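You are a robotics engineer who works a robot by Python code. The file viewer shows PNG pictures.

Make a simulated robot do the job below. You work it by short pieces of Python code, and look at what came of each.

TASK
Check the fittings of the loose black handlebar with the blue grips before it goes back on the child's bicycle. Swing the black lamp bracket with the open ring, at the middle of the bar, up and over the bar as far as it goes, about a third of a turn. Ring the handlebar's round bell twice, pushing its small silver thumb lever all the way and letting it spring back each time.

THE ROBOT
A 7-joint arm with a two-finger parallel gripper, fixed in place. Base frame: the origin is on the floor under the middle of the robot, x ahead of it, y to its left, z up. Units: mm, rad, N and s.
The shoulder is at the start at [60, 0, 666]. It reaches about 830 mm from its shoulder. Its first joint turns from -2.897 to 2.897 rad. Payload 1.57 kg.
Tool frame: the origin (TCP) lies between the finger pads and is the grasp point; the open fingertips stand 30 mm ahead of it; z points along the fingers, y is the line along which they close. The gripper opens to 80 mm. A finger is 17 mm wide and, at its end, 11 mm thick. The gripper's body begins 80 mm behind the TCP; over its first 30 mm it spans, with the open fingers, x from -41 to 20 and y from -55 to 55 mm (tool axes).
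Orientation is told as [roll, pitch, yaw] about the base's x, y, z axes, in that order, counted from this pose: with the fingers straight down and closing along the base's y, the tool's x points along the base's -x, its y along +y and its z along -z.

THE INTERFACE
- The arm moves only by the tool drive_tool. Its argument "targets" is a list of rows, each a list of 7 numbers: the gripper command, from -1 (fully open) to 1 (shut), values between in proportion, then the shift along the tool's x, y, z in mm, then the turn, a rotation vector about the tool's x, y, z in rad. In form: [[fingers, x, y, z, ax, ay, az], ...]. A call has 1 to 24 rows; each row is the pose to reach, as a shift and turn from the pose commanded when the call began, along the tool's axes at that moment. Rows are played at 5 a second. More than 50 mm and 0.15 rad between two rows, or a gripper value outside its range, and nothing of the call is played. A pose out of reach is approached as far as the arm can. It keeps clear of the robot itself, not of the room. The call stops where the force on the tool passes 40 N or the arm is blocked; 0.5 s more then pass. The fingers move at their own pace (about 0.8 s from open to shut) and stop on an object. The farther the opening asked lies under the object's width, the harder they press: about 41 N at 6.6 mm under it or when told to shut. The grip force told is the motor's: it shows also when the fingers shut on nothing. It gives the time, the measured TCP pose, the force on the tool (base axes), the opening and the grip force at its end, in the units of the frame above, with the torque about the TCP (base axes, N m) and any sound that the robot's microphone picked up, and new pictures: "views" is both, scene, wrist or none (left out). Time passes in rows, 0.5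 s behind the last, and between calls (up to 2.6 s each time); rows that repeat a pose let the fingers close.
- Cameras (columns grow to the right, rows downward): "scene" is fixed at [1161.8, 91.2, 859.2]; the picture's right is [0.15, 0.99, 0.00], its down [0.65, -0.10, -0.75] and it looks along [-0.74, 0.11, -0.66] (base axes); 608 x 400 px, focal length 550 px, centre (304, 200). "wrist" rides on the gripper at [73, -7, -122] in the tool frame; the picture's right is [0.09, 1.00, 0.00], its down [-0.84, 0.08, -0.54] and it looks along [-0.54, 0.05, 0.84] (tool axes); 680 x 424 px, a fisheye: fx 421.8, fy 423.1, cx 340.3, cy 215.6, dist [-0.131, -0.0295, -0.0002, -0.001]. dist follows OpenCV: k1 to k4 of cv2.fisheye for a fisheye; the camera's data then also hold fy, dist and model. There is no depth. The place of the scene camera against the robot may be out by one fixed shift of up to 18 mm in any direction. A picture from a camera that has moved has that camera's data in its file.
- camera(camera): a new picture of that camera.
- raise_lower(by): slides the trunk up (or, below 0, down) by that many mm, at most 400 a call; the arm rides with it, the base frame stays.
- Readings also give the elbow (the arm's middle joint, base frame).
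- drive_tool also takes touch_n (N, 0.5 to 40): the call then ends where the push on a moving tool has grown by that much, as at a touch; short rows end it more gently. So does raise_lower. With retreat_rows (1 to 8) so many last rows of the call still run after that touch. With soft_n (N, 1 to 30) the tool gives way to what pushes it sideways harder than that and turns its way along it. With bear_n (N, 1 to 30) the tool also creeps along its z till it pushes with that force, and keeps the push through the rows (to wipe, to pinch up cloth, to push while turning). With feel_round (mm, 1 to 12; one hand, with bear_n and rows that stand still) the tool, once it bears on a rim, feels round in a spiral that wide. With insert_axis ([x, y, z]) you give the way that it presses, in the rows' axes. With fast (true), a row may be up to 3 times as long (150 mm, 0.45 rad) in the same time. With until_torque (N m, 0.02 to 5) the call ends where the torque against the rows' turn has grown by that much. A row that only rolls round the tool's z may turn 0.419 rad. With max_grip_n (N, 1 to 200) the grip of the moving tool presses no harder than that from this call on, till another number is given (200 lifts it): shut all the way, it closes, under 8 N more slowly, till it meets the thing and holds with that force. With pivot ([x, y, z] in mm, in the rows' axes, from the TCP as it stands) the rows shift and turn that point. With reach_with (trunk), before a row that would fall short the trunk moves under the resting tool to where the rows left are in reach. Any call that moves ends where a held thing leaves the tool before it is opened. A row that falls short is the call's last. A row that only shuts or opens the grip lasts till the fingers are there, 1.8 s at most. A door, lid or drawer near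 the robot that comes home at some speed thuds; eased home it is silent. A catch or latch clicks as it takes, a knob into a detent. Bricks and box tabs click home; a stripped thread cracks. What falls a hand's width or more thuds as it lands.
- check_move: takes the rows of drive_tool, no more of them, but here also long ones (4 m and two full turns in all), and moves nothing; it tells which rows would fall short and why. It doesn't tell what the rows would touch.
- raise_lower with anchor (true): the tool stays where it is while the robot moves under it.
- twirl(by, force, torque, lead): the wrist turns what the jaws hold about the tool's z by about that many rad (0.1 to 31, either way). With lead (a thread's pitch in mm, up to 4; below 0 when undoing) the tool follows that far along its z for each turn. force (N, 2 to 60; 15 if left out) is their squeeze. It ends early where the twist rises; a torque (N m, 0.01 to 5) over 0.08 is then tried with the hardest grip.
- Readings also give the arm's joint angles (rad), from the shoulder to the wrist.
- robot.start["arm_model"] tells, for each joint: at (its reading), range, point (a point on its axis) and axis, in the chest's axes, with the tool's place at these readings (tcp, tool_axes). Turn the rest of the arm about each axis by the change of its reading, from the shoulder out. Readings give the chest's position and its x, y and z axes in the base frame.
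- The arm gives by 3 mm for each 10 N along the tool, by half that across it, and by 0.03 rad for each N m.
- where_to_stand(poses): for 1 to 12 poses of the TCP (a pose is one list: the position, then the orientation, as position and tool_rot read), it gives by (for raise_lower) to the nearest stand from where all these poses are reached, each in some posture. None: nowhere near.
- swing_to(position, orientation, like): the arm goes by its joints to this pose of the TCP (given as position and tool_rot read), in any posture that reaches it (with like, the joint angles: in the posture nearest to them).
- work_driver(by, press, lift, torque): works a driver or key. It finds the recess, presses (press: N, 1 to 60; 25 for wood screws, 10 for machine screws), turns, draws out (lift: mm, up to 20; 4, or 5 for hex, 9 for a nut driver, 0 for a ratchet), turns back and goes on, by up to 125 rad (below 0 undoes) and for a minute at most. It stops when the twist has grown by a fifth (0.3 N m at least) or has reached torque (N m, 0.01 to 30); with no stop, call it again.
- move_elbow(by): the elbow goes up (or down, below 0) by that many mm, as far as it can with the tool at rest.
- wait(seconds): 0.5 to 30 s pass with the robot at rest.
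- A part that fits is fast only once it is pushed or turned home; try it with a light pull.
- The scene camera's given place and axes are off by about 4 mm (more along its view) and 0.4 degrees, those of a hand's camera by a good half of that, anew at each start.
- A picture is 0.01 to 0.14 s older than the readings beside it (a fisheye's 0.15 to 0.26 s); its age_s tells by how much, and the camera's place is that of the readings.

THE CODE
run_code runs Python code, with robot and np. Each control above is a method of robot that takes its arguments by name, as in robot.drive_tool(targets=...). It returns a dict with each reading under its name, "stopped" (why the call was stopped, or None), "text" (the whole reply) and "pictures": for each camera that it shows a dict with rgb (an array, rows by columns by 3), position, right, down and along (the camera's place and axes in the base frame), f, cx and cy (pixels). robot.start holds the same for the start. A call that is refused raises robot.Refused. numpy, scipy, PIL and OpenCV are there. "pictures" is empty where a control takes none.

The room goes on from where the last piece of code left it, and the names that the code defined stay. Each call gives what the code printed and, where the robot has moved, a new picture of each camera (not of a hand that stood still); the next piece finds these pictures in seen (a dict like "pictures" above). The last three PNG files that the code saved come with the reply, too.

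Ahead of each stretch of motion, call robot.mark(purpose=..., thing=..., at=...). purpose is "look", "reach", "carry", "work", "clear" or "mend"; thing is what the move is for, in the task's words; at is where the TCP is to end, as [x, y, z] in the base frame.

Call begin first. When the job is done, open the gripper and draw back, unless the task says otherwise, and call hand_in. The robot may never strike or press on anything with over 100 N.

Request:
begin()

```text
The code runs in /workdir/runs/start0.
time: 0.0
position: [426.9, 44.9, 240.5]
tool_rot: [-0.001, 0.0, 0.002]
force: [-0.3, 0.0, -0.6]
moment: [0.0, 0.02, 0.02]
gripper_width: 80.1
gripper_force: 0.0
joint angles: [-0.044, 0.175, -0.086, 1.801, 0.016, -1.976, 0.134]
elbow: [141.8, 8.0, 378.1]
trunk travel left (down, up): [-41.0, 949.0]
chest position: [1.4, 0.4, 666.0]
chest axes: [[1.0, 0.0004, 0.0], [-0.0004, 1.0, 0.0], [0.0, 0.0, 1.0]]
at 0 s; pictures: scene, wrist
```

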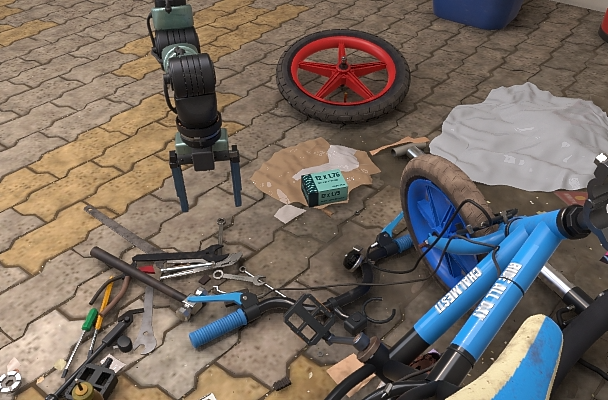

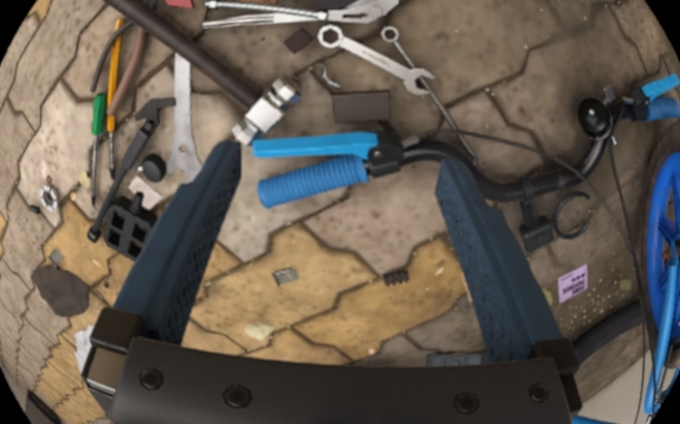

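```python
from PIL import Image
import cv2, json
print(robot.start.keys())
for k,v in robot.start.items():
    if k not in ('pictures','text'): print(k,v)
P0=robot.start['pictures']
for k,p in P0.items():
    print(k,{a:b for a,b in p.items() if a!='rgb'})
def crop(p,box,s,name):
    im=Image.fromarray(np.asarray(p['rgb'] if isinstance(p,dict) else p).astype(np.uint8)).crop(box)
    im=im.resize((im.width*s,im.height*s),Image.BICUBIC); im.save(name)
crop(P0['scene'],(170,190,450,400),4,'a.png')
crop(P0['wrist'],(470,60,680,280),5,'b.png')
```

```text
dict_keys(['stopped', 'text', 'time', 'position', 'tool_rot', 'force', 'moment', 'gripper_width', 'gripper_force', 'joint angles', 'elbow', 'trunk travel left (down, up)', 'chest position', 'chest axes', 'pictures', 'arm_model'])
stopped None
time 0.0
position [426.9, 44.9, 240.5]
tool_rot [-0.001, 0.0, 0.002]
force [-0.3, 0.0, -0.6]
moment [0.0, 0.02, 0.02]
gripper_width 80.1
gripper_force 0.0
joint angles [-0.044, 0.175, -0.086, 1.801, 0.016, -1.976, 0.134]
elbow [141.8, 8.0, 378.1]
trunk travel left (down, up) [-41.0, 949.0]
chest position [1.4, 0.4, 666.0]
chest axes [[1.0, 0.0004, 0.0], [-0.0004, 1.0, 0.0], [0.0, 0.0, 1.0]]
arm_model {'at': [-0.04398, 0.17523, -0.08622, 1.80135, 0.01641, -1.97589, 0.13491], 'range': [[-2.86234, 2.86234], [-1.15192, 2.16421], [-2.56563, 2.56563], [0.03491, 2.56563], [-2.86234, 2.86234], [-2.00713, 2.00713], [-3.00197, 3.00197]], 'point': [[60.0, 0.0, 90.0], [60.0, 0.0, 0.0], [75.7, 0.7, -88.6], [141.8, 6.2, -290.2], [241.1, 19.2, -280.1], [426.8, 44.6, -199.7], [426.8, 44.6, -269.7]], 'axis': [[0.0, 0.0, -1.0], [0.044, -0.999, 0.0], [0.1741, 0.0077, -0.9847], [0.1286, -0.9916, 0.015], [0.9107, 0.1241, 0.3941], [0.1351, -0.9908, -0.0001], [0.0, 0.0001, -1.0]], 'slides': [False, False, False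, False, False, False, False], 'tcp': [426.8, 44.6, -424.7], 'tool_axes': [[-1.0, -0.0005, 0.0], [-0.0005, 1.0, 0.0001], [0.0, 0.0001, -1.0]]}
scene {'position': array([1161.8,   91.2,  859.2]), 'right': array([0.1518, 0.9884, 0.    ]), 'down': array([ 0.6507, -0.0999, -0.7527]), 'along': array([-0.744 ,  0.1142, -0.6584]), 'f': 549.5, 'cx': 304.0, 'cy': 200.0, 'age_s': 0.103}
wrist {'position': array([354.1,  37.7, 363.5]), 'right': array([-9.250e-02,  9.957e-01, -3.000e-04]), 'down': array([0.837 , 0.0779, 0.5415]), 'along': array([ 0.5391,  0.0498, -0.8407]), 'f': 421.8, 'cx': 340.3, 'cy': 215.6, 'fy': 423.1, 'dist': array([-0.131 , -0.0295, -0.0002, -0.001 ]), 'model': 'fisheye', 'age_s': 0.231}
at 0 s; pictures: a.png, b.png
```

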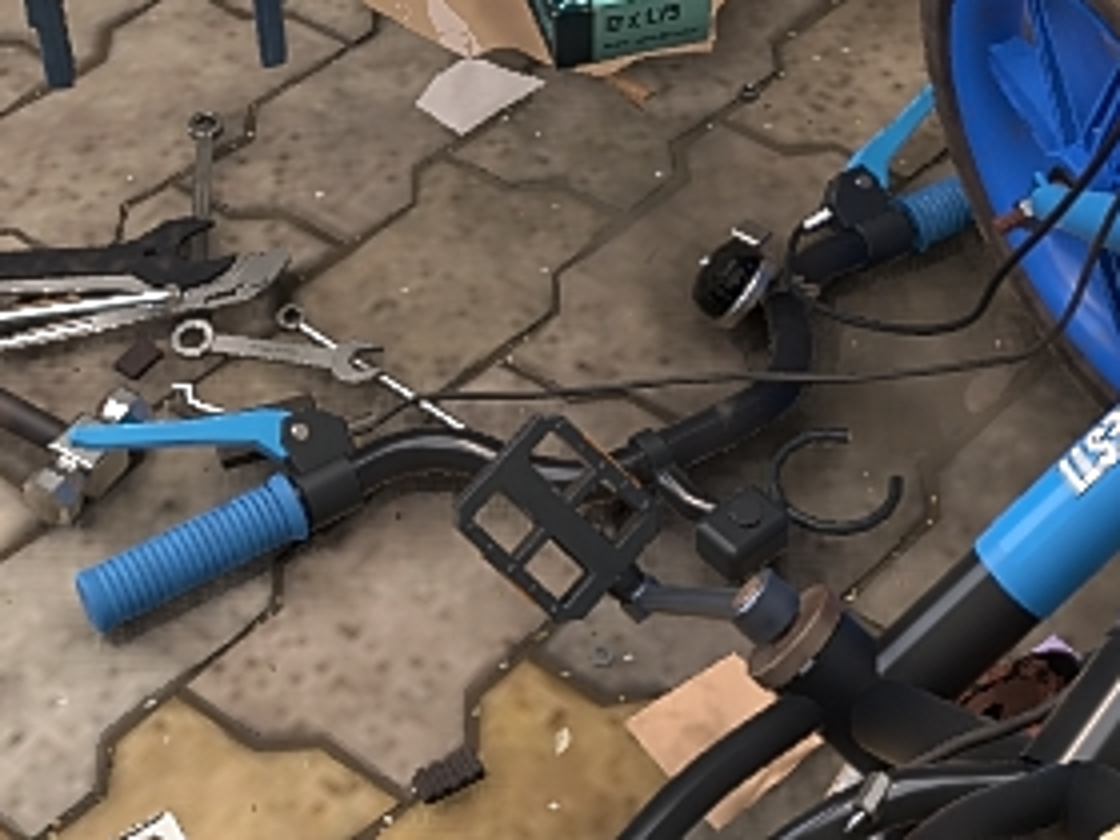

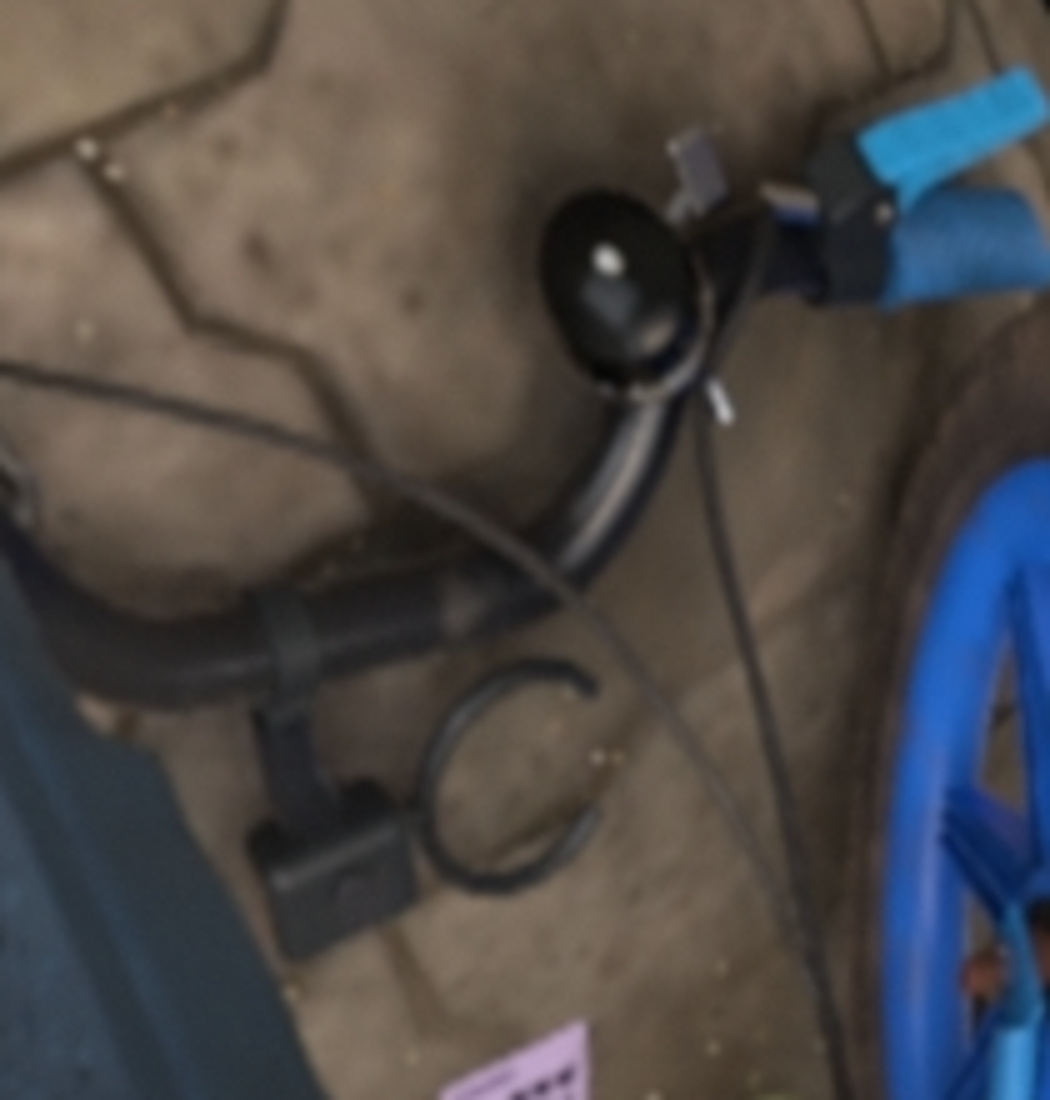

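```python
from scipy.spatial.transform import Rotation as Rot
def ray(p,u,v):
    if p.get('model')=='fisheye':
        K=np.array([[p['f'],0,p['cx']],[0,p['fy'],p['cy']],[0,0,1.]])
        x=(u-p['cx'])/p['f']; y=(v-p['cy'])/p['fy']; td=np.hypot(x,y); k=p['dist']
        t=td
        for i in range(30):
            f=t*(1+k[0]*t**2+k[1]*t**4+k[2]*t**6+k[3]*t**8)-td
            df=1+3*k[0]*t**2+5*k[1]*t**4+7*k[2]*t**6+9*k[3]*t**8
            t-=f/df
        d=np.array([x/td*np.sin(t),y/td*np.sin(t),np.cos(t)]) if td>1e-9 else np.array([0,0,1.])
    else:
        d=np.array([(u-p['cx'])/p['f'],(v-p['cy'])/p['f'],1.])
    w=d[0]*p['right']+d[1]*p['down']+d[2]*p['along']
    return np.array(p['position'],float),w/np.linalg.norm(w)
def proj(p,X):
    X=np.atleast_2d(X).astype(float)-p['position']
    c=np.stack([X@p['right'],X@p['down'],X@p['along']],1)
    if p.get('model')=='fisheye':
        r=np.hypot(c[:,0],c[:,1]); t=np.arctan2(r,c[:,2]); k=p['dist']
        td=t*(1+k[0]*t**2+k[1]*t**4+k[2]*t**6+k[3]*t**8)
        return np.stack([p['cx']+p['f']*td*c[:,0]/r,p['cy']+p['fy']*td*c[:,1]/r],1)
    return np.stack([p['cx']+p['f']*c[:,0]/c[:,2],p['cy']+p['f']*c[:,1]/c[:,2]],1)
def tri(obs):
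    A=np.zeros((3,3));b=np.zeros(3);R=[]
    for p,u,v in obs:
        o,d=ray(p,u,v);M=np.eye(3)-np.outer(d,d);A+=M;b+=M@o;R.append((o,M))
    X=np.linalg.solve(A,b)
    return X.round(1),[round(float(np.linalg.norm(M@(X-o))),1) for o,M in R]
def onz(p,u,v,z):
    o,d=ray(p,u,v);return (o+d*(z-o[2])/d[2]).round(1)
S0,W0=P0['scene'],P0['wrist']
def sa(x,y): return (S0,170+(x+.5)/4-.5,190+(y+.5)/4-.5)
def wb(x,y): return (W0,470+(x+.5)/5-.5,60+(y+.5)/5-.5)
for n,a,b in [('block button',(745,510),(352,888)),('clamp',(648,445),(290,640)),('ring tip1',(850,436),(597,690)),('ring tip2',(897,480),(595,815)),('bell',(728,280),(620,285)),('lever',(750,238),(700,160)),('brake pivot R',(862,182),(885,212))]:
    print(n,tri([sa(*a),wb(*b)]))
print('brake pivot L',tri([sa(299,431),(W0,383,157)]))
print('gripL end',tri([sa(88,603),(W0,263,194)]))
print('ring wrench',tri([sa(192,338),(W0,330,37)]))
print('ring wrench2',tri([sa(290,317),(W0,390,34)]))
print('choc',tri([sa(448,775),(W0,397,277)]))
crop(S0,(300,120,608,400),4,'a.png')
crop(W0,(0,0,680,424),2,'b.png')
```

```text
block button (array([570.4, 275.9,  37.9]), [2.2, 2.2])
clamp (array([518.6, 242.4,  28.1]), [0.7, 0.7])
ring tip1 (array([522.9, 340.2,  21. ]), [1.2, 1.2])
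ring tip2 (array([554.3, 353.9,  23.9]), [1.8, 1.8])
bell (array([424.9, 301.6,  32.3]), [1.0, 1.0])
lever (array([391.8, 321.8,  27. ]), [0.4, 0.4])
brake pivot R (array([378.6, 382.7,  43.7]), [1.6, 1.6])
brake pivot L (array([497.6,  83.4,  44.9]), [3.3, 3.3])
gripL end (array([559. , -19.7,  16.6]), [1.5, 1.5])
ring wrench (array([403.9,  31.9,  12.3]), [1.6, 1.6])
ring wrench2 (array([395.7,  81.9,  10.9]), [1.6, 1.6])
choc (array([660.8, 130.1,   4.7]), [0.8, 0.8])
at 0 s; pictures: a.png, b.png
```

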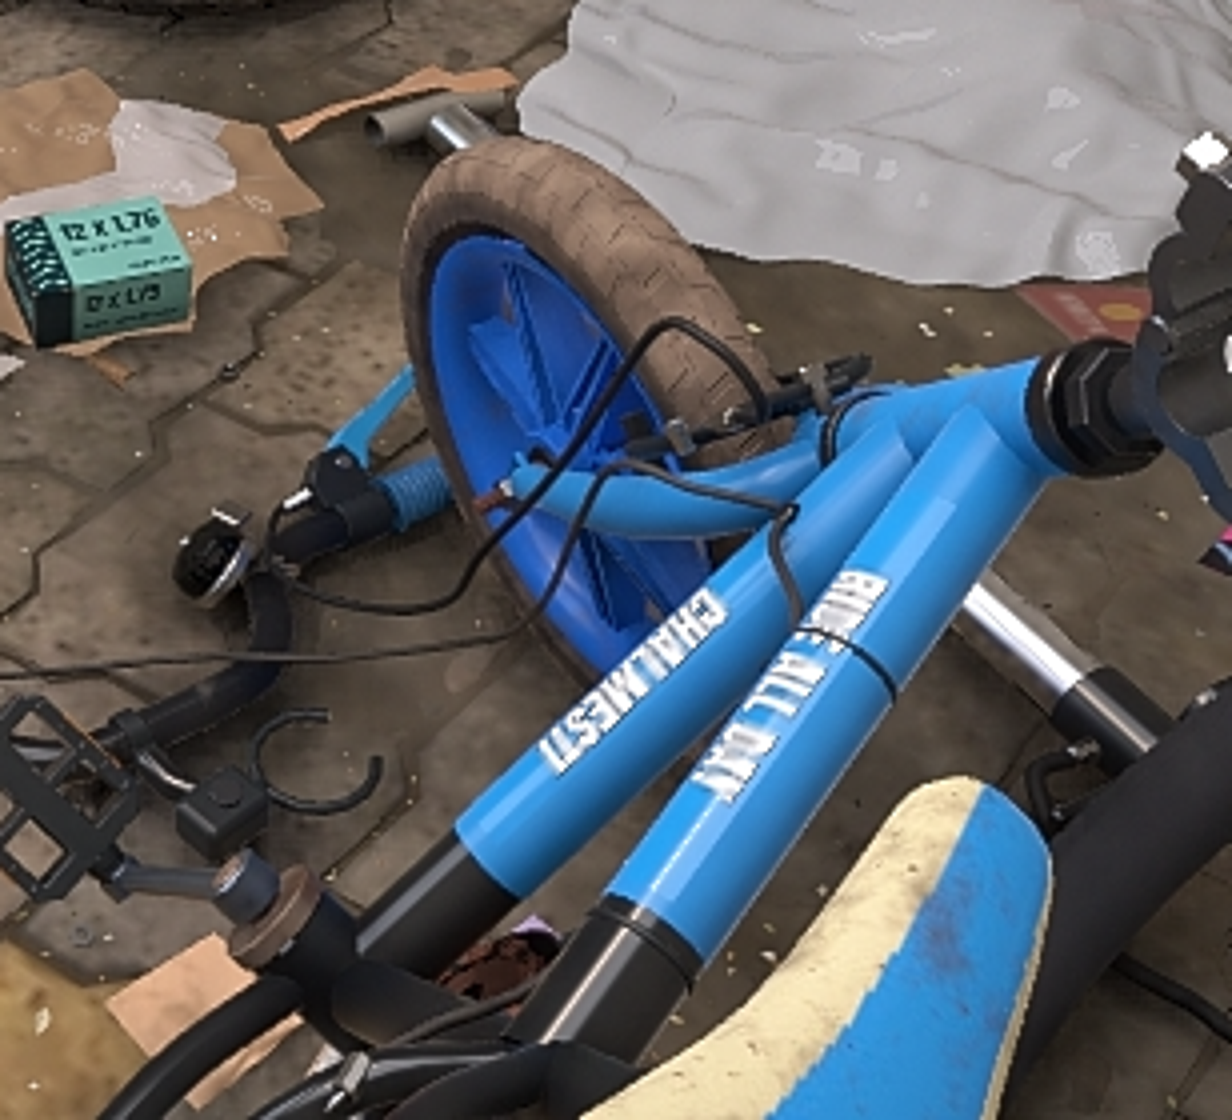

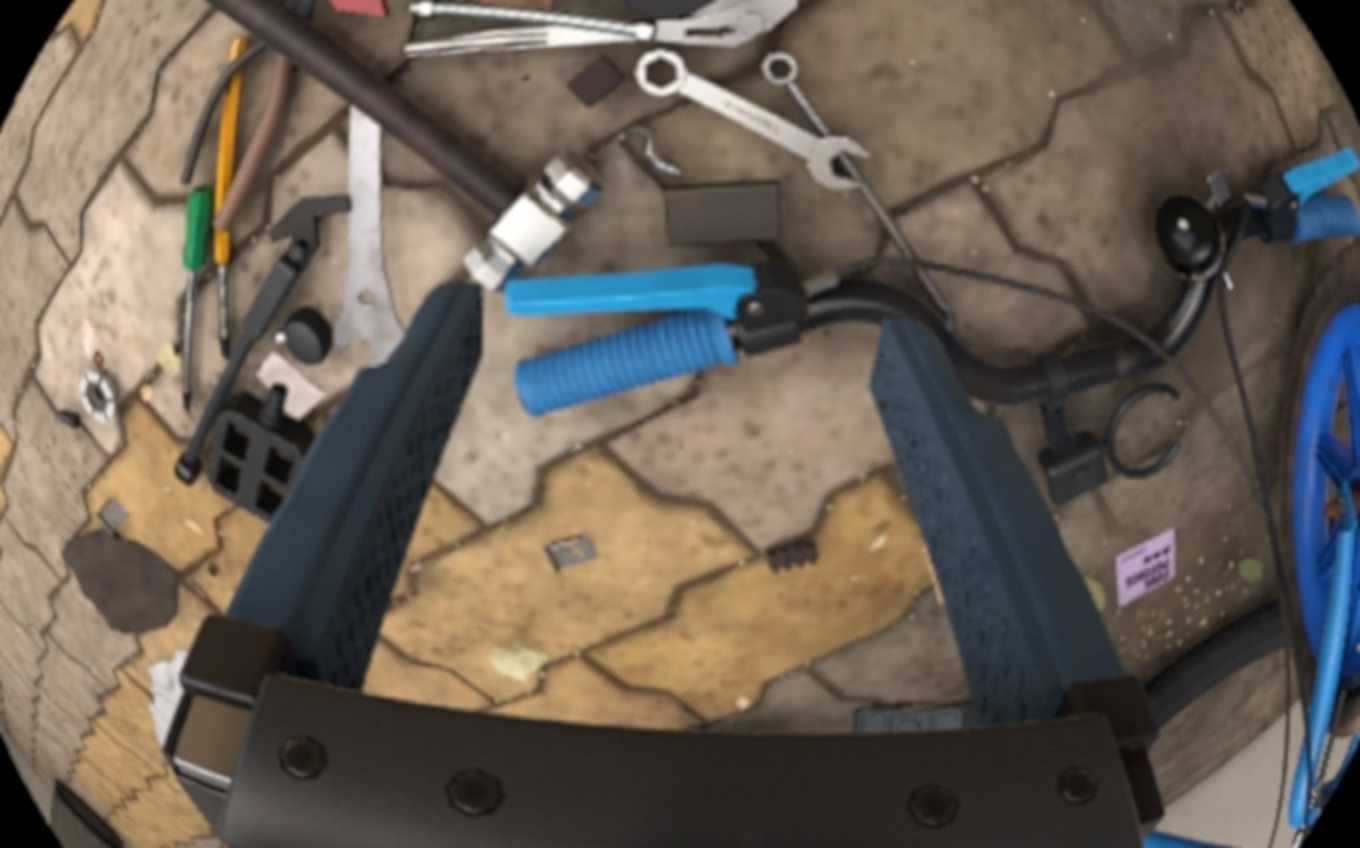

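```python
def sc(x,y): return (S0,300+(x+.5)/4-.5,120+(y+.5)/4-.5)
def w2(x,y): return (W0,(x+.5)/2-.5,(y+.5)/2-.5)
print('axle',tri([sc(480,503),w2(1332,512)]))
print('pedal?',tri([sa(460,500),w2(858,710)]),tri([sa(540,418),w2(965,708)]))
def curve_match(A,B):
    # A: list of obs in one camera, B: polyline obs in other
    out=[]
    pb=B[0][0]; pts=np.array([b[1:] for b in B]); 
    dense=np.concatenate([np.linspace(pts[i],pts[i+1],40) for i in range(len(pts)-1)])
    for a in A:
        res=[tri([a,(pb,*q)]) for q in dense]
        e=np.array([r[1][0] for r in res]); i=e.argmin(); out.append(res[i])
    return out
c1w=[w2(840,272),w2(880,262),w2(960,272),w2(1060,297),w2(1120,325),w2(1170,362),w2(1220,425),w2(1260,495),w2(1280,580),w2(1286,700),w2(1275,840)]
c1s=[sa(380,415),sa(420,397),sa(520,392),sa(620,385),sa(720,379),sa(820,379),sa(920,372),sa(1020,355),sa(1065,320),sa(1090,260)]
for r in curve_match(c1s,c1w): print('c1',r)
c2w=[wb(765,195),wb(755,270),wb(720,340),wb(700,420),wb(720,550),wb(770,750),wb(810,930),wb(845,1095),w2(1295,680),w2(1310,780)]
c2s=[sa(795,235),sa(792,280),sa(830,315),sa(890,329),sa(960,323),sa(1000,275),sa(1060,210),sa(1110,150)]
for r in curve_match(c2s,c2w): print('c2',r)
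barw=[wb(20,590),wb(80,650),wb(170,665),wb(290,640),wb(460,600),wb(560,560),wb(620,490),wb(660,410)]
bars=[sa(610,468),sa(648,450),sa(700,428),sa(750,405),sa(785,370),sa(788,320)]
for r in curve_match(bars,barw): print('bar',r)
```

```text
axle (array([511.6, 400.9, 146.5]), [0.9, 0.9])
pedal? (array([626.5, 140.6, 147. ]), [1.7, 1.7]) (array([604.4, 177.9, 165.3]), [0.1, 0.1])
c1 (array([480.7, 119.2,  28. ]), [0.0, 0.0])
c1 (array([473.3, 139.4,  28.9]), [0.1, 0.1])
c1 (array([474.7, 188. ,  25.3]), [0.0, 0.0])
c1 (array([478.2, 237. ,  26. ]), [0.1, 0.1])
c1 (array([488.3, 284.2,  33.8]), [0.1, 0.1])
c1 (array([507.2, 328.1,  48.2]), [0.2, 0.2])
c1 (array([531.3, 367. ,  73.9]), [0.2, 0.2])
c1 (array([566.9, 396.3, 121.8]), [0.1, 0.1])
c1 (array([597.4, 397.1, 178.7]), [0.1, 0.1])
c1 (array([620.7, 388.9, 240.4]), [0.0, 0.0])
c2 (array([396.5, 344.3,  30.2]), [0.0, 0.0])
c2 (array([431.1, 333.9,  34.7]), [0.0, 0.0])
c2 (array([438. , 353.9,  12.4]), [0.0, 0.0])
c2 (array([510.3, 357.8,  82.2]), [0.0, 0.0])
c2 (array([546.5, 375.1, 123.6]), [0.1, 0.1])
c2 (array([572.5, 376.7, 182.2]), [0.2, 0.2])
c2 (array([592.7, 386.5, 239.9]), [0.0, 0.0])
c2 (array([599.1, 397.3, 273.4]), [3.1, 3.1])
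bar (array([526.7, 223.3,  25.4]), [0.0, 0.0])
bar (array([519.6, 242.8,  26.1]), [0.1, 0.1])
bar (array([510. , 270. ,  25.6]), [0.2, 0.2])
bar (array([498.9, 297.2,  24.4]), [0.1, 0.1])
bar (array([479.3, 319.4,  23.5]), [0.1, 0.1])
bar (array([450.8, 327.2,  26.8]), [0.6, 0.6])
at 0 s; pictures: none, as the robot has not moved
```

```python
R0=np.diag([-1.,1,-1])
def Rof(rpy): return Rot.from_euler('xyz',rpy).as_matrix()@R0
def rpyof(R): return Rot.from_matrix(R@R0.T).as_euler('xyz')
cur={'p':np.array(robot.start['position']),'R':Rof(robot.start['tool_rot']),'g':-1.}
def rows_for(poses):
    return [[float(g),*map(float,cur['R'].T@(np.array(p)-cur['p'])),*map(float,Rot.from_matrix(cur['R'].T@R).as_rotvec())] for g,p,R in poses]
def line(p,R,g,n=None,frm=None,ease=True,step=35,astep=0.1):
    g0,p0,Ra=frm if frm else (cur['g'],cur['p'],cur['R'])
    p=np.array(p,float);rv=Rot.from_matrix(Ra.T@R).as_rotvec()
    if n is None: n=max(1,int(np.ceil(max(np.linalg.norm(p-p0)/step,np.linalg.norm(rv)/astep)*(1.3 if ease else 1))))
    out=[]
    for i in range(1,n+1):
        s=i/n
        if ease: s=0.5*s+0.5*(3*s*s-2*s**3)
        out.append((g0+(g-g0)*s,p0+(p-p0)*s,Ra@Rot.from_rotvec(rv*s).as_matrix()))
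    return out
LOG=[]
def drive(poses,**kw):
    r=robot.drive_tool(targets=rows_for(poses),**kw)
    if r['stopped']:
        cur['p']=np.array(r['position']);cur['R']=Rof(r['tool_rot'])
    else:
        cur['p']=np.array(poses[-1][1],float);cur['R']=poses[-1][2]
    cur['g']=poses[-1][0]
    LOG.append(r);print(r['text']);print('cmd',cur['p'].round(1),rpyof(cur['R']).round(3))
    return r
def gw(w): return 1-2*w/80
ps=line([490,215,140],Rof([0,0,0.36]),gw(64))
print(robot.check_move(targets=rows_for(ps))['text'])
print(robot.where_to_stand(poses=[[570,276,45,0,0,0.36],[570,276,45,0,0.25,0.36],[485,245,95,0,-0.7,0.36],[392,322,45,0,0,0.36]])['text'])
```

```text
every row is in reach
by: None
at 0 s; pictures: scene, wrist
```

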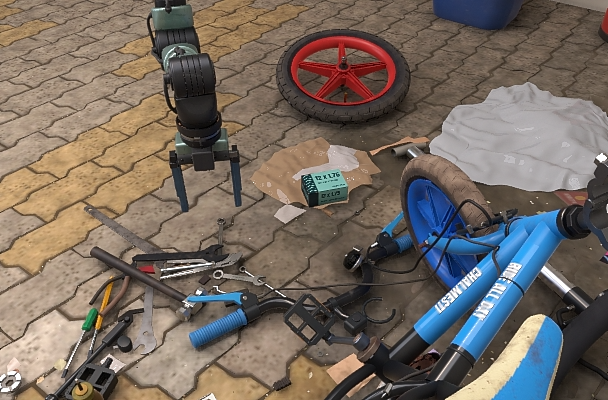

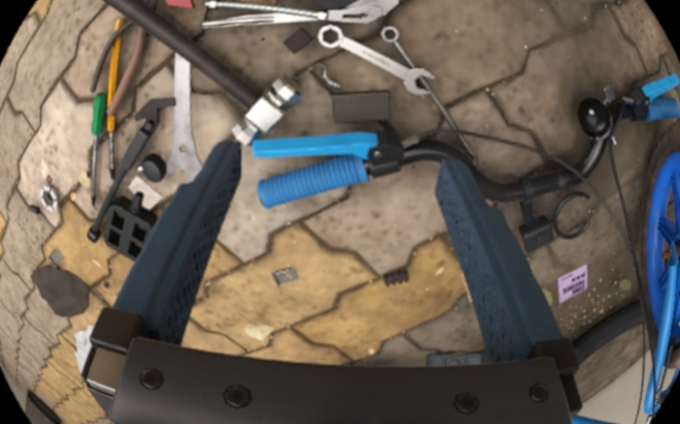

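```python
for q in [[570,276,45,0,0,0.36],[570,276,35,0,0,0.36],[570,276,45,0,0.12,0.36],[570,276,45,0,0.25,0.36],[570,276,45,0,-0.25,0.36],[485,245,95,0,-0.7,0.36],[485,245,95,0,0.7,0.36],[392,322,45,0,0,0.36]]:
    print(q,Rof(q[3:])[:,2].round(2),robot.where_to_stand(poses=[q])['text'],'|',robot.check_move(targets=rows_for([(0,q[:3],Rof(q[3:]))]))['text'])
```

```text
[570, 276, 45, 0, 0, 0.36] [ 0.  0. -1.] by: None | would fall short: row 1 (row 1: the arm is stretched; short by 109.0 mm and 0.122 rad; no clear posture reaches the last pose from here; with reach_with the robot looks for a place from which the rows are in reach)
[570, 276, 35, 0, 0, 0.36] [ 0.  0. -1.] by: None | would fall short: row 1 (row 1: the arm is stretched; short by 116.0 mm and 0.122 rad; no clear posture reaches the last pose from here; with reach_with the robot looks for a place from which the rows are in reach)
[570, 276, 45, 0, 0.12, 0.36] [-0.11 -0.04 -0.99] by: None | would fall short: row 1 (row 1: the arm is stretched; short by 127.0 mm and 0.14 rad; no clear posture reaches the last pose from here; with reach_with the robot looks for a place from which the rows are in reach)
[570, 276, 45, 0, 0.25, 0.36] [-0.23 -0.09 -0.97] by: None | would fall short: row 1 (row 1: the arm is stretched; short by 143.0 mm and 0.175 rad; no clear posture reaches the last pose from here; with reach_with the robot looks for a place from which the rows are in reach)
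[570, 276, 45, 0, -0.25, 0.36] [ 0.23  0.09 -0.97] by: None | would fall short: row 1 (row 1: the arm is stretched; short by 72.0 mm and 0.105 rad; no clear posture reaches the last pose from here; with reach_with the robot looks for a place from which the rows are in reach)
[485, 245, 95, 0, -0.7, 0.36] [ 0.6   0.23 -0.76] by: 0.0 | every row is in reach
[485, 245, 95, 0, 0.7, 0.36] [-0.6  -0.23 -0.76] by: None | would fall short: row 1 (row 1: the arm is stretched; short by 106.0 mm and 0.332 rad; no clear posture reaches the last pose from here; with reach_with the robot looks for a place from which the rows are in reach)
[392, 322, 45, 0, 0, 0.36] [ 0.  0. -1.] by: None | would fall short: row 1 (row 1: the arm is stretched; short by 8.0 mm and 0.0 rad; no clear posture reaches the last pose from here; it does with the tool turned by [0.471, -0.209, 0.0] rad about the base axes; with reach_with the robot looks for a place from which the rows are in reach)
at 0 s; pictures: scene, wrist
```

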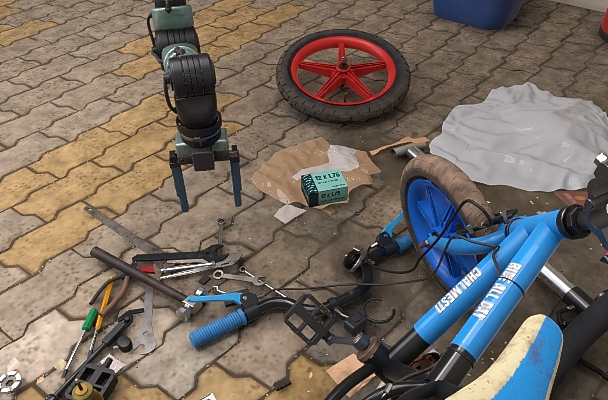

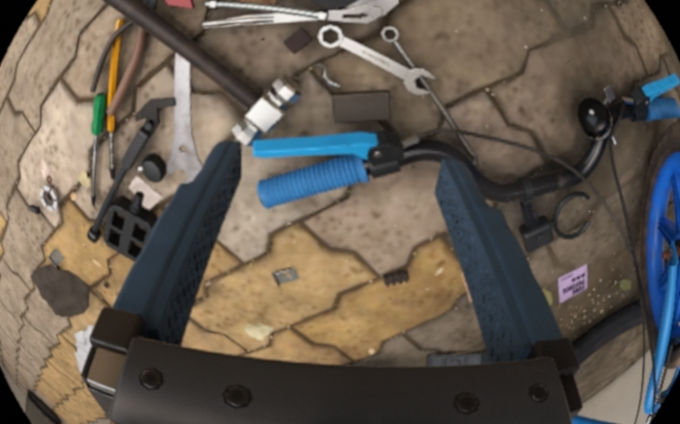

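```python
Rs=Rof(robot.start['tool_rot']);ps0=np.array(robot.start['position'])
camT={k:Rs.T@W0[k] for k in('right','down','along')};camT['position']=Rs.T@(W0['position']-ps0)
print(camT)
def camat(p,R):
    c={k:v for k,v in W0.items() if k!='rgb'}
    for k in('right','down','along'): c[k]=R@camT[k]
    c['position']=np.array(p)+R@camT['position'];return c
for p,o in [([470,225,115],[0,-0.1,0.36]),([480,235,110],[0,-0.15,0.36]),([460,225,120],[0,-0.1,0.36])]:
    R=Rof(o);c=camat(p,R)
    print(p,c['position'].round(),proj(c,[[570,276,30],[518,242,25],[554,354,24],[425,302,32],[392,322,27]]).round().tolist(),
      'fingers',proj(c,[p+R@np.array(q) for q in[(0,28,30),(0,39,30),(0,28,-30),(0,45,-30),(0,-28,30),(0,-28,-30)]]).round().tolist())
```

```text
{'right': array([ 9.05084163e-02,  9.95882811e-01, -6.95882992e-04]), 'down': array([-0.83715413,  0.07568431, -0.54157596]), 'along': array([-0.53919852,  0.04956238,  0.84065086]), 'position': array([  72.81425439,   -7.17738215, -122.99288412])}
[470, 225, 115] [393. 188. 230.] [[346.0, 261.0], [333.0, 179.0], [451.0, 273.0], [506.0, 101.0], [555.0, 73.0]] fingers [[409.0, 168.0], [435.0, 171.0], [438.0, 261.0], [489.0, 263.0], [272.0, 157.0], [244.0, 247.0]]
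[480, 235, 110] [398. 196. 221.] [[339.0, 241.0], [325.0, 155.0], [450.0, 255.0], [507.0, 76.0], [558.0, 49.0]] fingers [[409.0, 168.0], [435.0, 171.0], [438.0, 261.0], [489.0, 263.0], [272.0, 157.0], [244.0, 247.0]]
[460, 225, 120] [383. 188. 235.] [[339.0, 265.0], [326.0, 186.0], [442.0, 277.0], [494.0, 111.0], [543.0, 82.0]] fingers [[409.0, 168.0], [435.0, 171.0], [438.0, 261.0], [489.0, 263.0], [272.0, 157.0], [244.0, 247.0]]
at 0 s; pictures: none, as the robot has not moved
```

```python
robot.mark(purpose='reach',thing='black lamp bracket',at=[465,225,118])
r=robot.raise_lower(by=-40);print(r['text'])
cur['p']=np.array(r['position']);cur['R']=Rof(r['tool_rot'])
r=drive(line([465,225,118],Rof([0,-0.1,0.36]),gw(56)))
```

```text
time: 1.1
position: [427.0, 45.1, 202.7]
tool_rot: [-0.001, 0.0, 0.0]
force: [0.1, -0.2, -0.6]
moment: [-0.03, 0.0, 0.0]
gripper_width: 80.1
gripper_force: 0.1
joint angles: [-0.04, 0.176, -0.091, 1.803, 0.017, -1.977, 0.136]
elbow: [143.9, 3.8, 335.0]
trunk travel left (down, up): [-1.0, 989.0]
chest position: [0.3, 1.0, 626.0]
chest axes: [[1.0, 0.0, 0.0], [0.0, 1.0, 0.0], [0.0, 0.0, 1.0]]
time: 3.5
position: [464.9, 224.4, 117.8]
tool_rot: [-0.003, -0.098, 0.364]
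force: [0.4, -0.3, 0.0]
moment: [-0.01, 0.04, 0.01]
gripper_width: 55.2
gripper_force: 0.1
joint angles: [-0.328, 0.391, -0.274, 1.232, 0.08, -1.513, 0.225]
elbow: [194.0, 54.5, 359.7]
joints allow a turn about the tool's z of: [2.967, -3.84]
trunk travel left (down, up): [-1.0, 989.0]
chest position: [0.3, 1.0, 625.9]
chest axes: [[1.0, 0.0, 0.0], [0.0, 1.0, 0.0], [0.0, 0.0, 1.0]]
cmd [465. 225. 118.] [ 0.   -0.1   0.36]
at 4 s; pictures: scene, wrist
```

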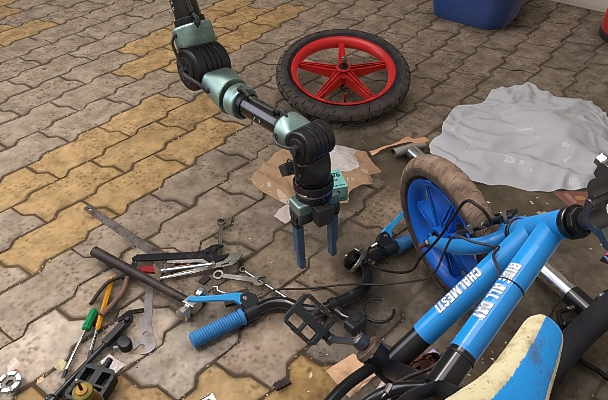

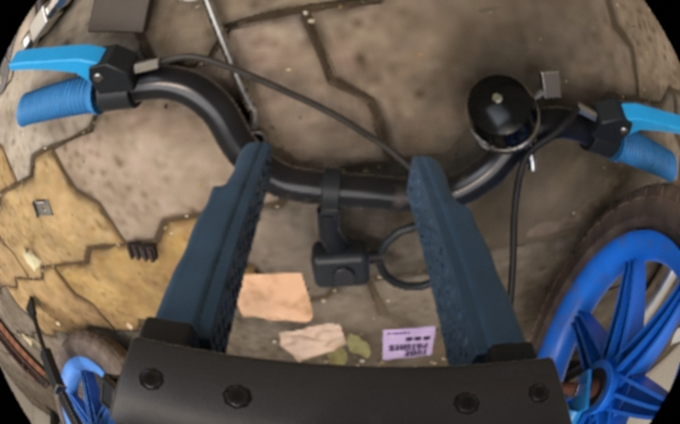

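```python
def avgcam(name,n=4):
    ps=[robot.camera(camera=name)['pictures'][name] for i in range(n)]
    p=dict(ps[-1]);p['rgb']=np.mean([q['rgb'] for q in ps],0);return p
def zoom(p,box,s,name,gamma=0.6,pts=None,grid=10):
    from PIL import ImageDraw
    a=np.clip(np.asarray(p['rgb'],float)/255,0,1)**gamma*255
    a=a[box[1]:box[3],box[0]:box[2]].astype(np.float32)
    a=cv2.resize(a,None,fx=s,fy=s,interpolation=cv2.INTER_CUBIC)
    im=Image.fromarray(np.clip(a,0,255).astype(np.uint8));d=ImageDraw.Draw(im)
    for u in range((box[0]//grid+1)*grid,box[2],grid):
        x=(u-box[0]+.5)*s;d.line([x,0,x,8],fill='yellow');d.text((x+2,8),str(u),fill='yellow')
    for v in range((box[1]//grid+1)*grid,box[3],grid):
        y=(v-box[1]+.5)*s;d.line([0,y,8,y],fill='yellow');d.text((10,y-4),str(v),fill='yellow')
    if pts is not None:
        for L,c in pts:
            q=(proj(p,L)-np.array(box[:2])+.5)*s
            if len(q)==1: d.ellipse([q[0,0]-3,q[0,1]-3,q[0,0]+3,q[0,1]+3],outline=c)
            else: d.line([tuple(x) for x in q],fill=c)
    im.save(name)
    return lambda x,y:(p,box[0]+x/s-.5,box[1]+y/s-.5)
W1=avgcam('wrist');S1=avgcam('scene')
f1=zoom(W1,(290,150,440,300),7,'a.png')
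f2=zoom(W1,(455,50,615,190),7,'b.png')
f3=zoom(S1,(320,230,410,345),10,'c.png')
```

```text
at 4 s; pictures: a.png, b.png, c.png
```

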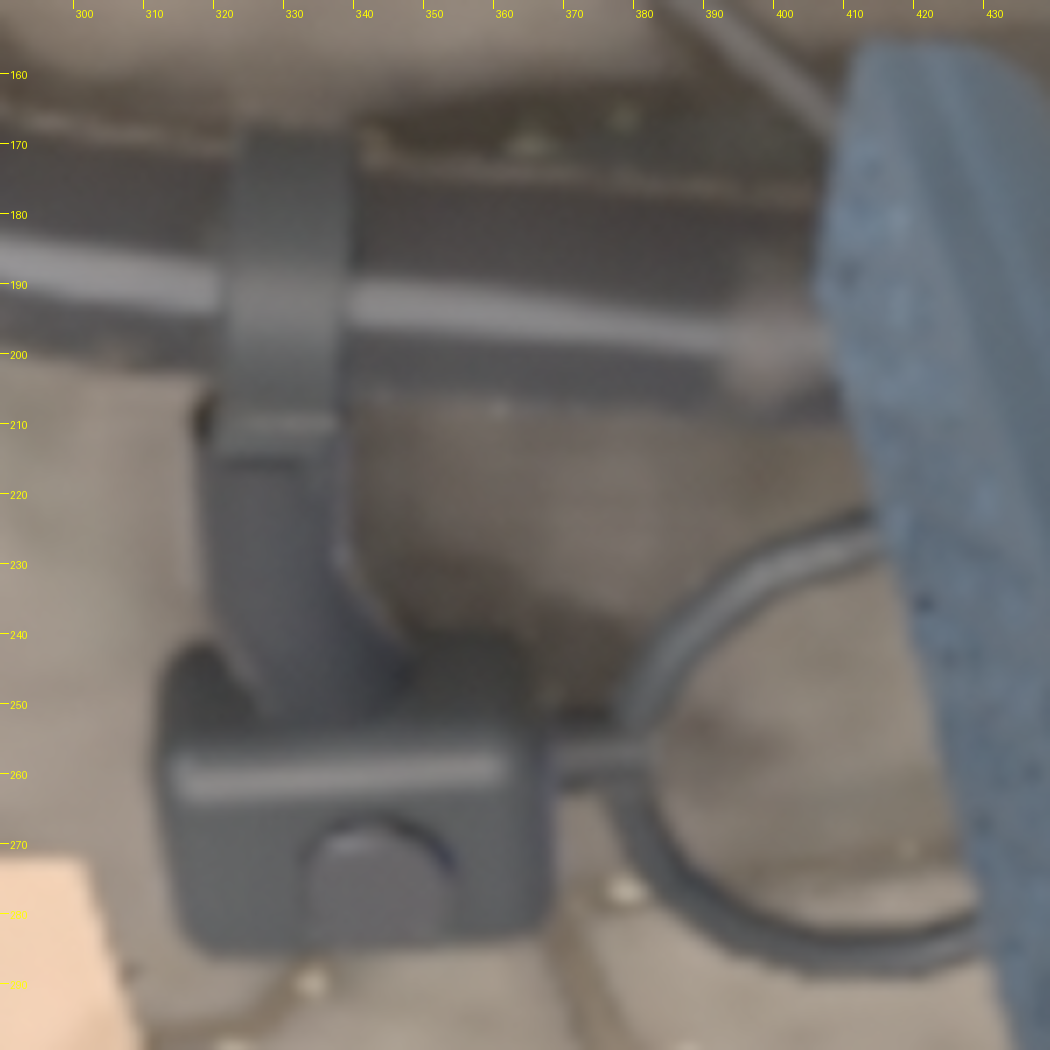

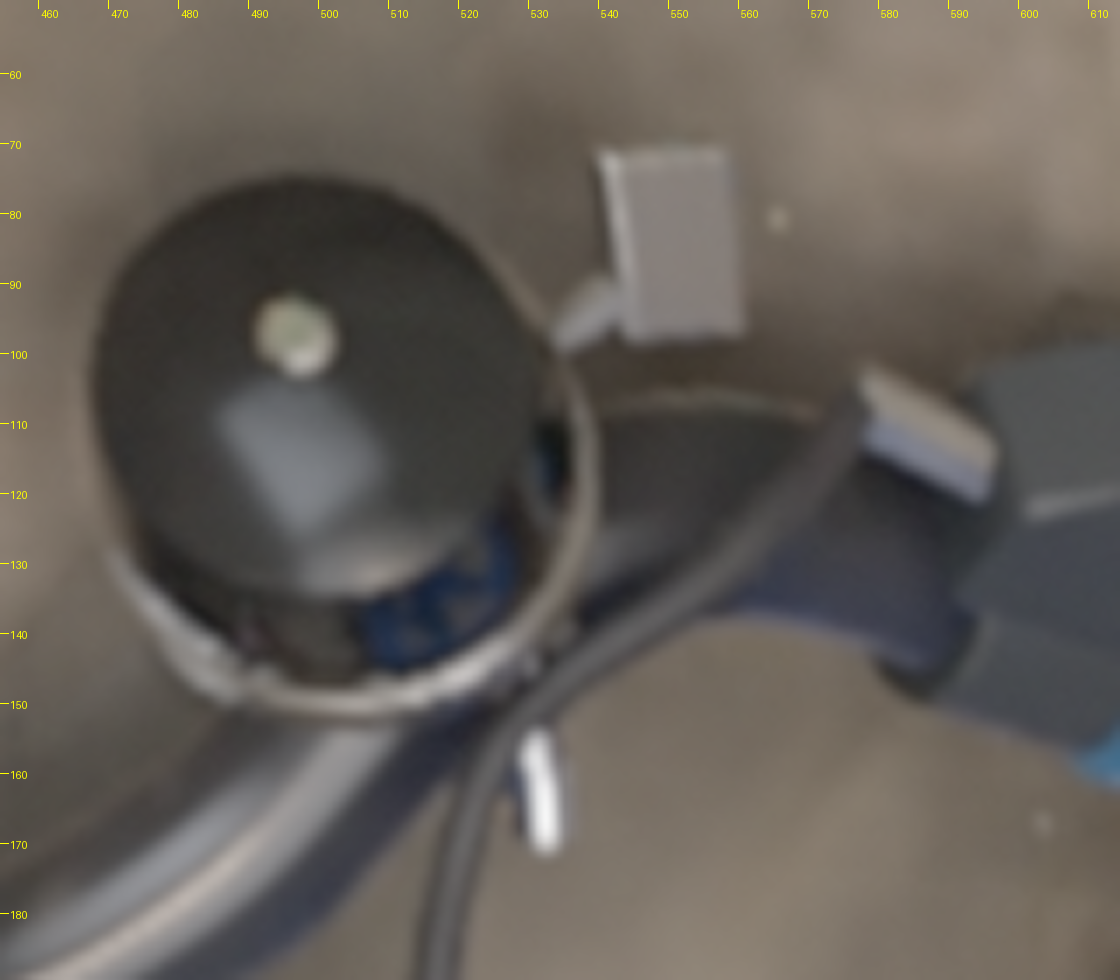

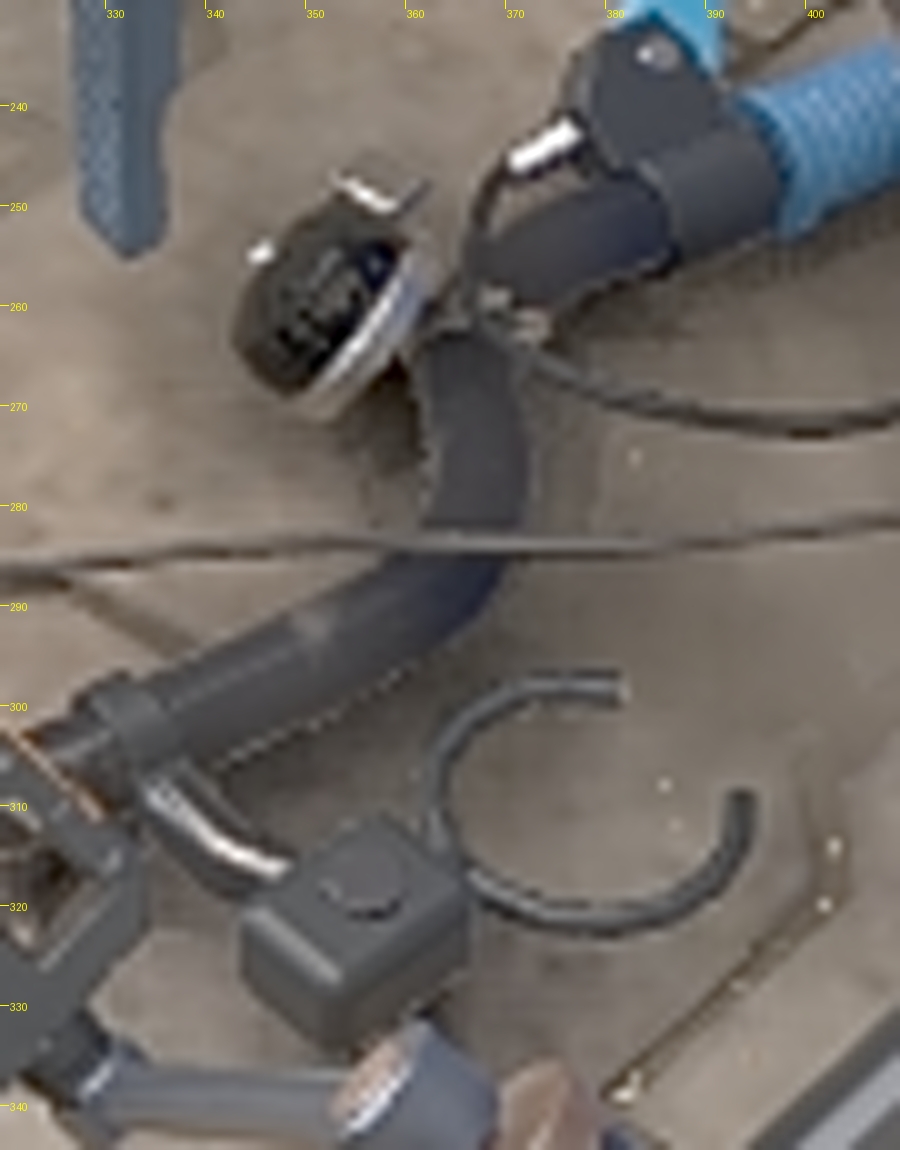

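```python
def ortho(p,x0=330,x1=760,y0=-120,y1=480,res=1.,z=0):
    xs=np.arange(x0,x1,res);ys=np.arange(y0,y1,res)
    X,Y=np.meshgrid(xs,ys,indexing='ij')
    uv=proj(p,np.stack([X.ravel(),Y.ravel(),np.full(X.size,z)],1)).astype(np.float32)
    return cv2.remap(np.asarray(p['rgb'],np.float32),uv[:,0].reshape(X.shape),uv[:,1].reshape(X.shape),cv2.INTER_CUBIC)
O=[ortho(p) for p in (S1,W0,W1)]
for o,n in zip(O,'abc'):
    Image.fromarray((np.clip(o/255,0,1)**0.75*255).astype(np.uint8)).resize((1200,860),Image.BICUBIC).save(n+'.png')
```

```text
at 4 s; pictures: a.png, b.png, c.png
```

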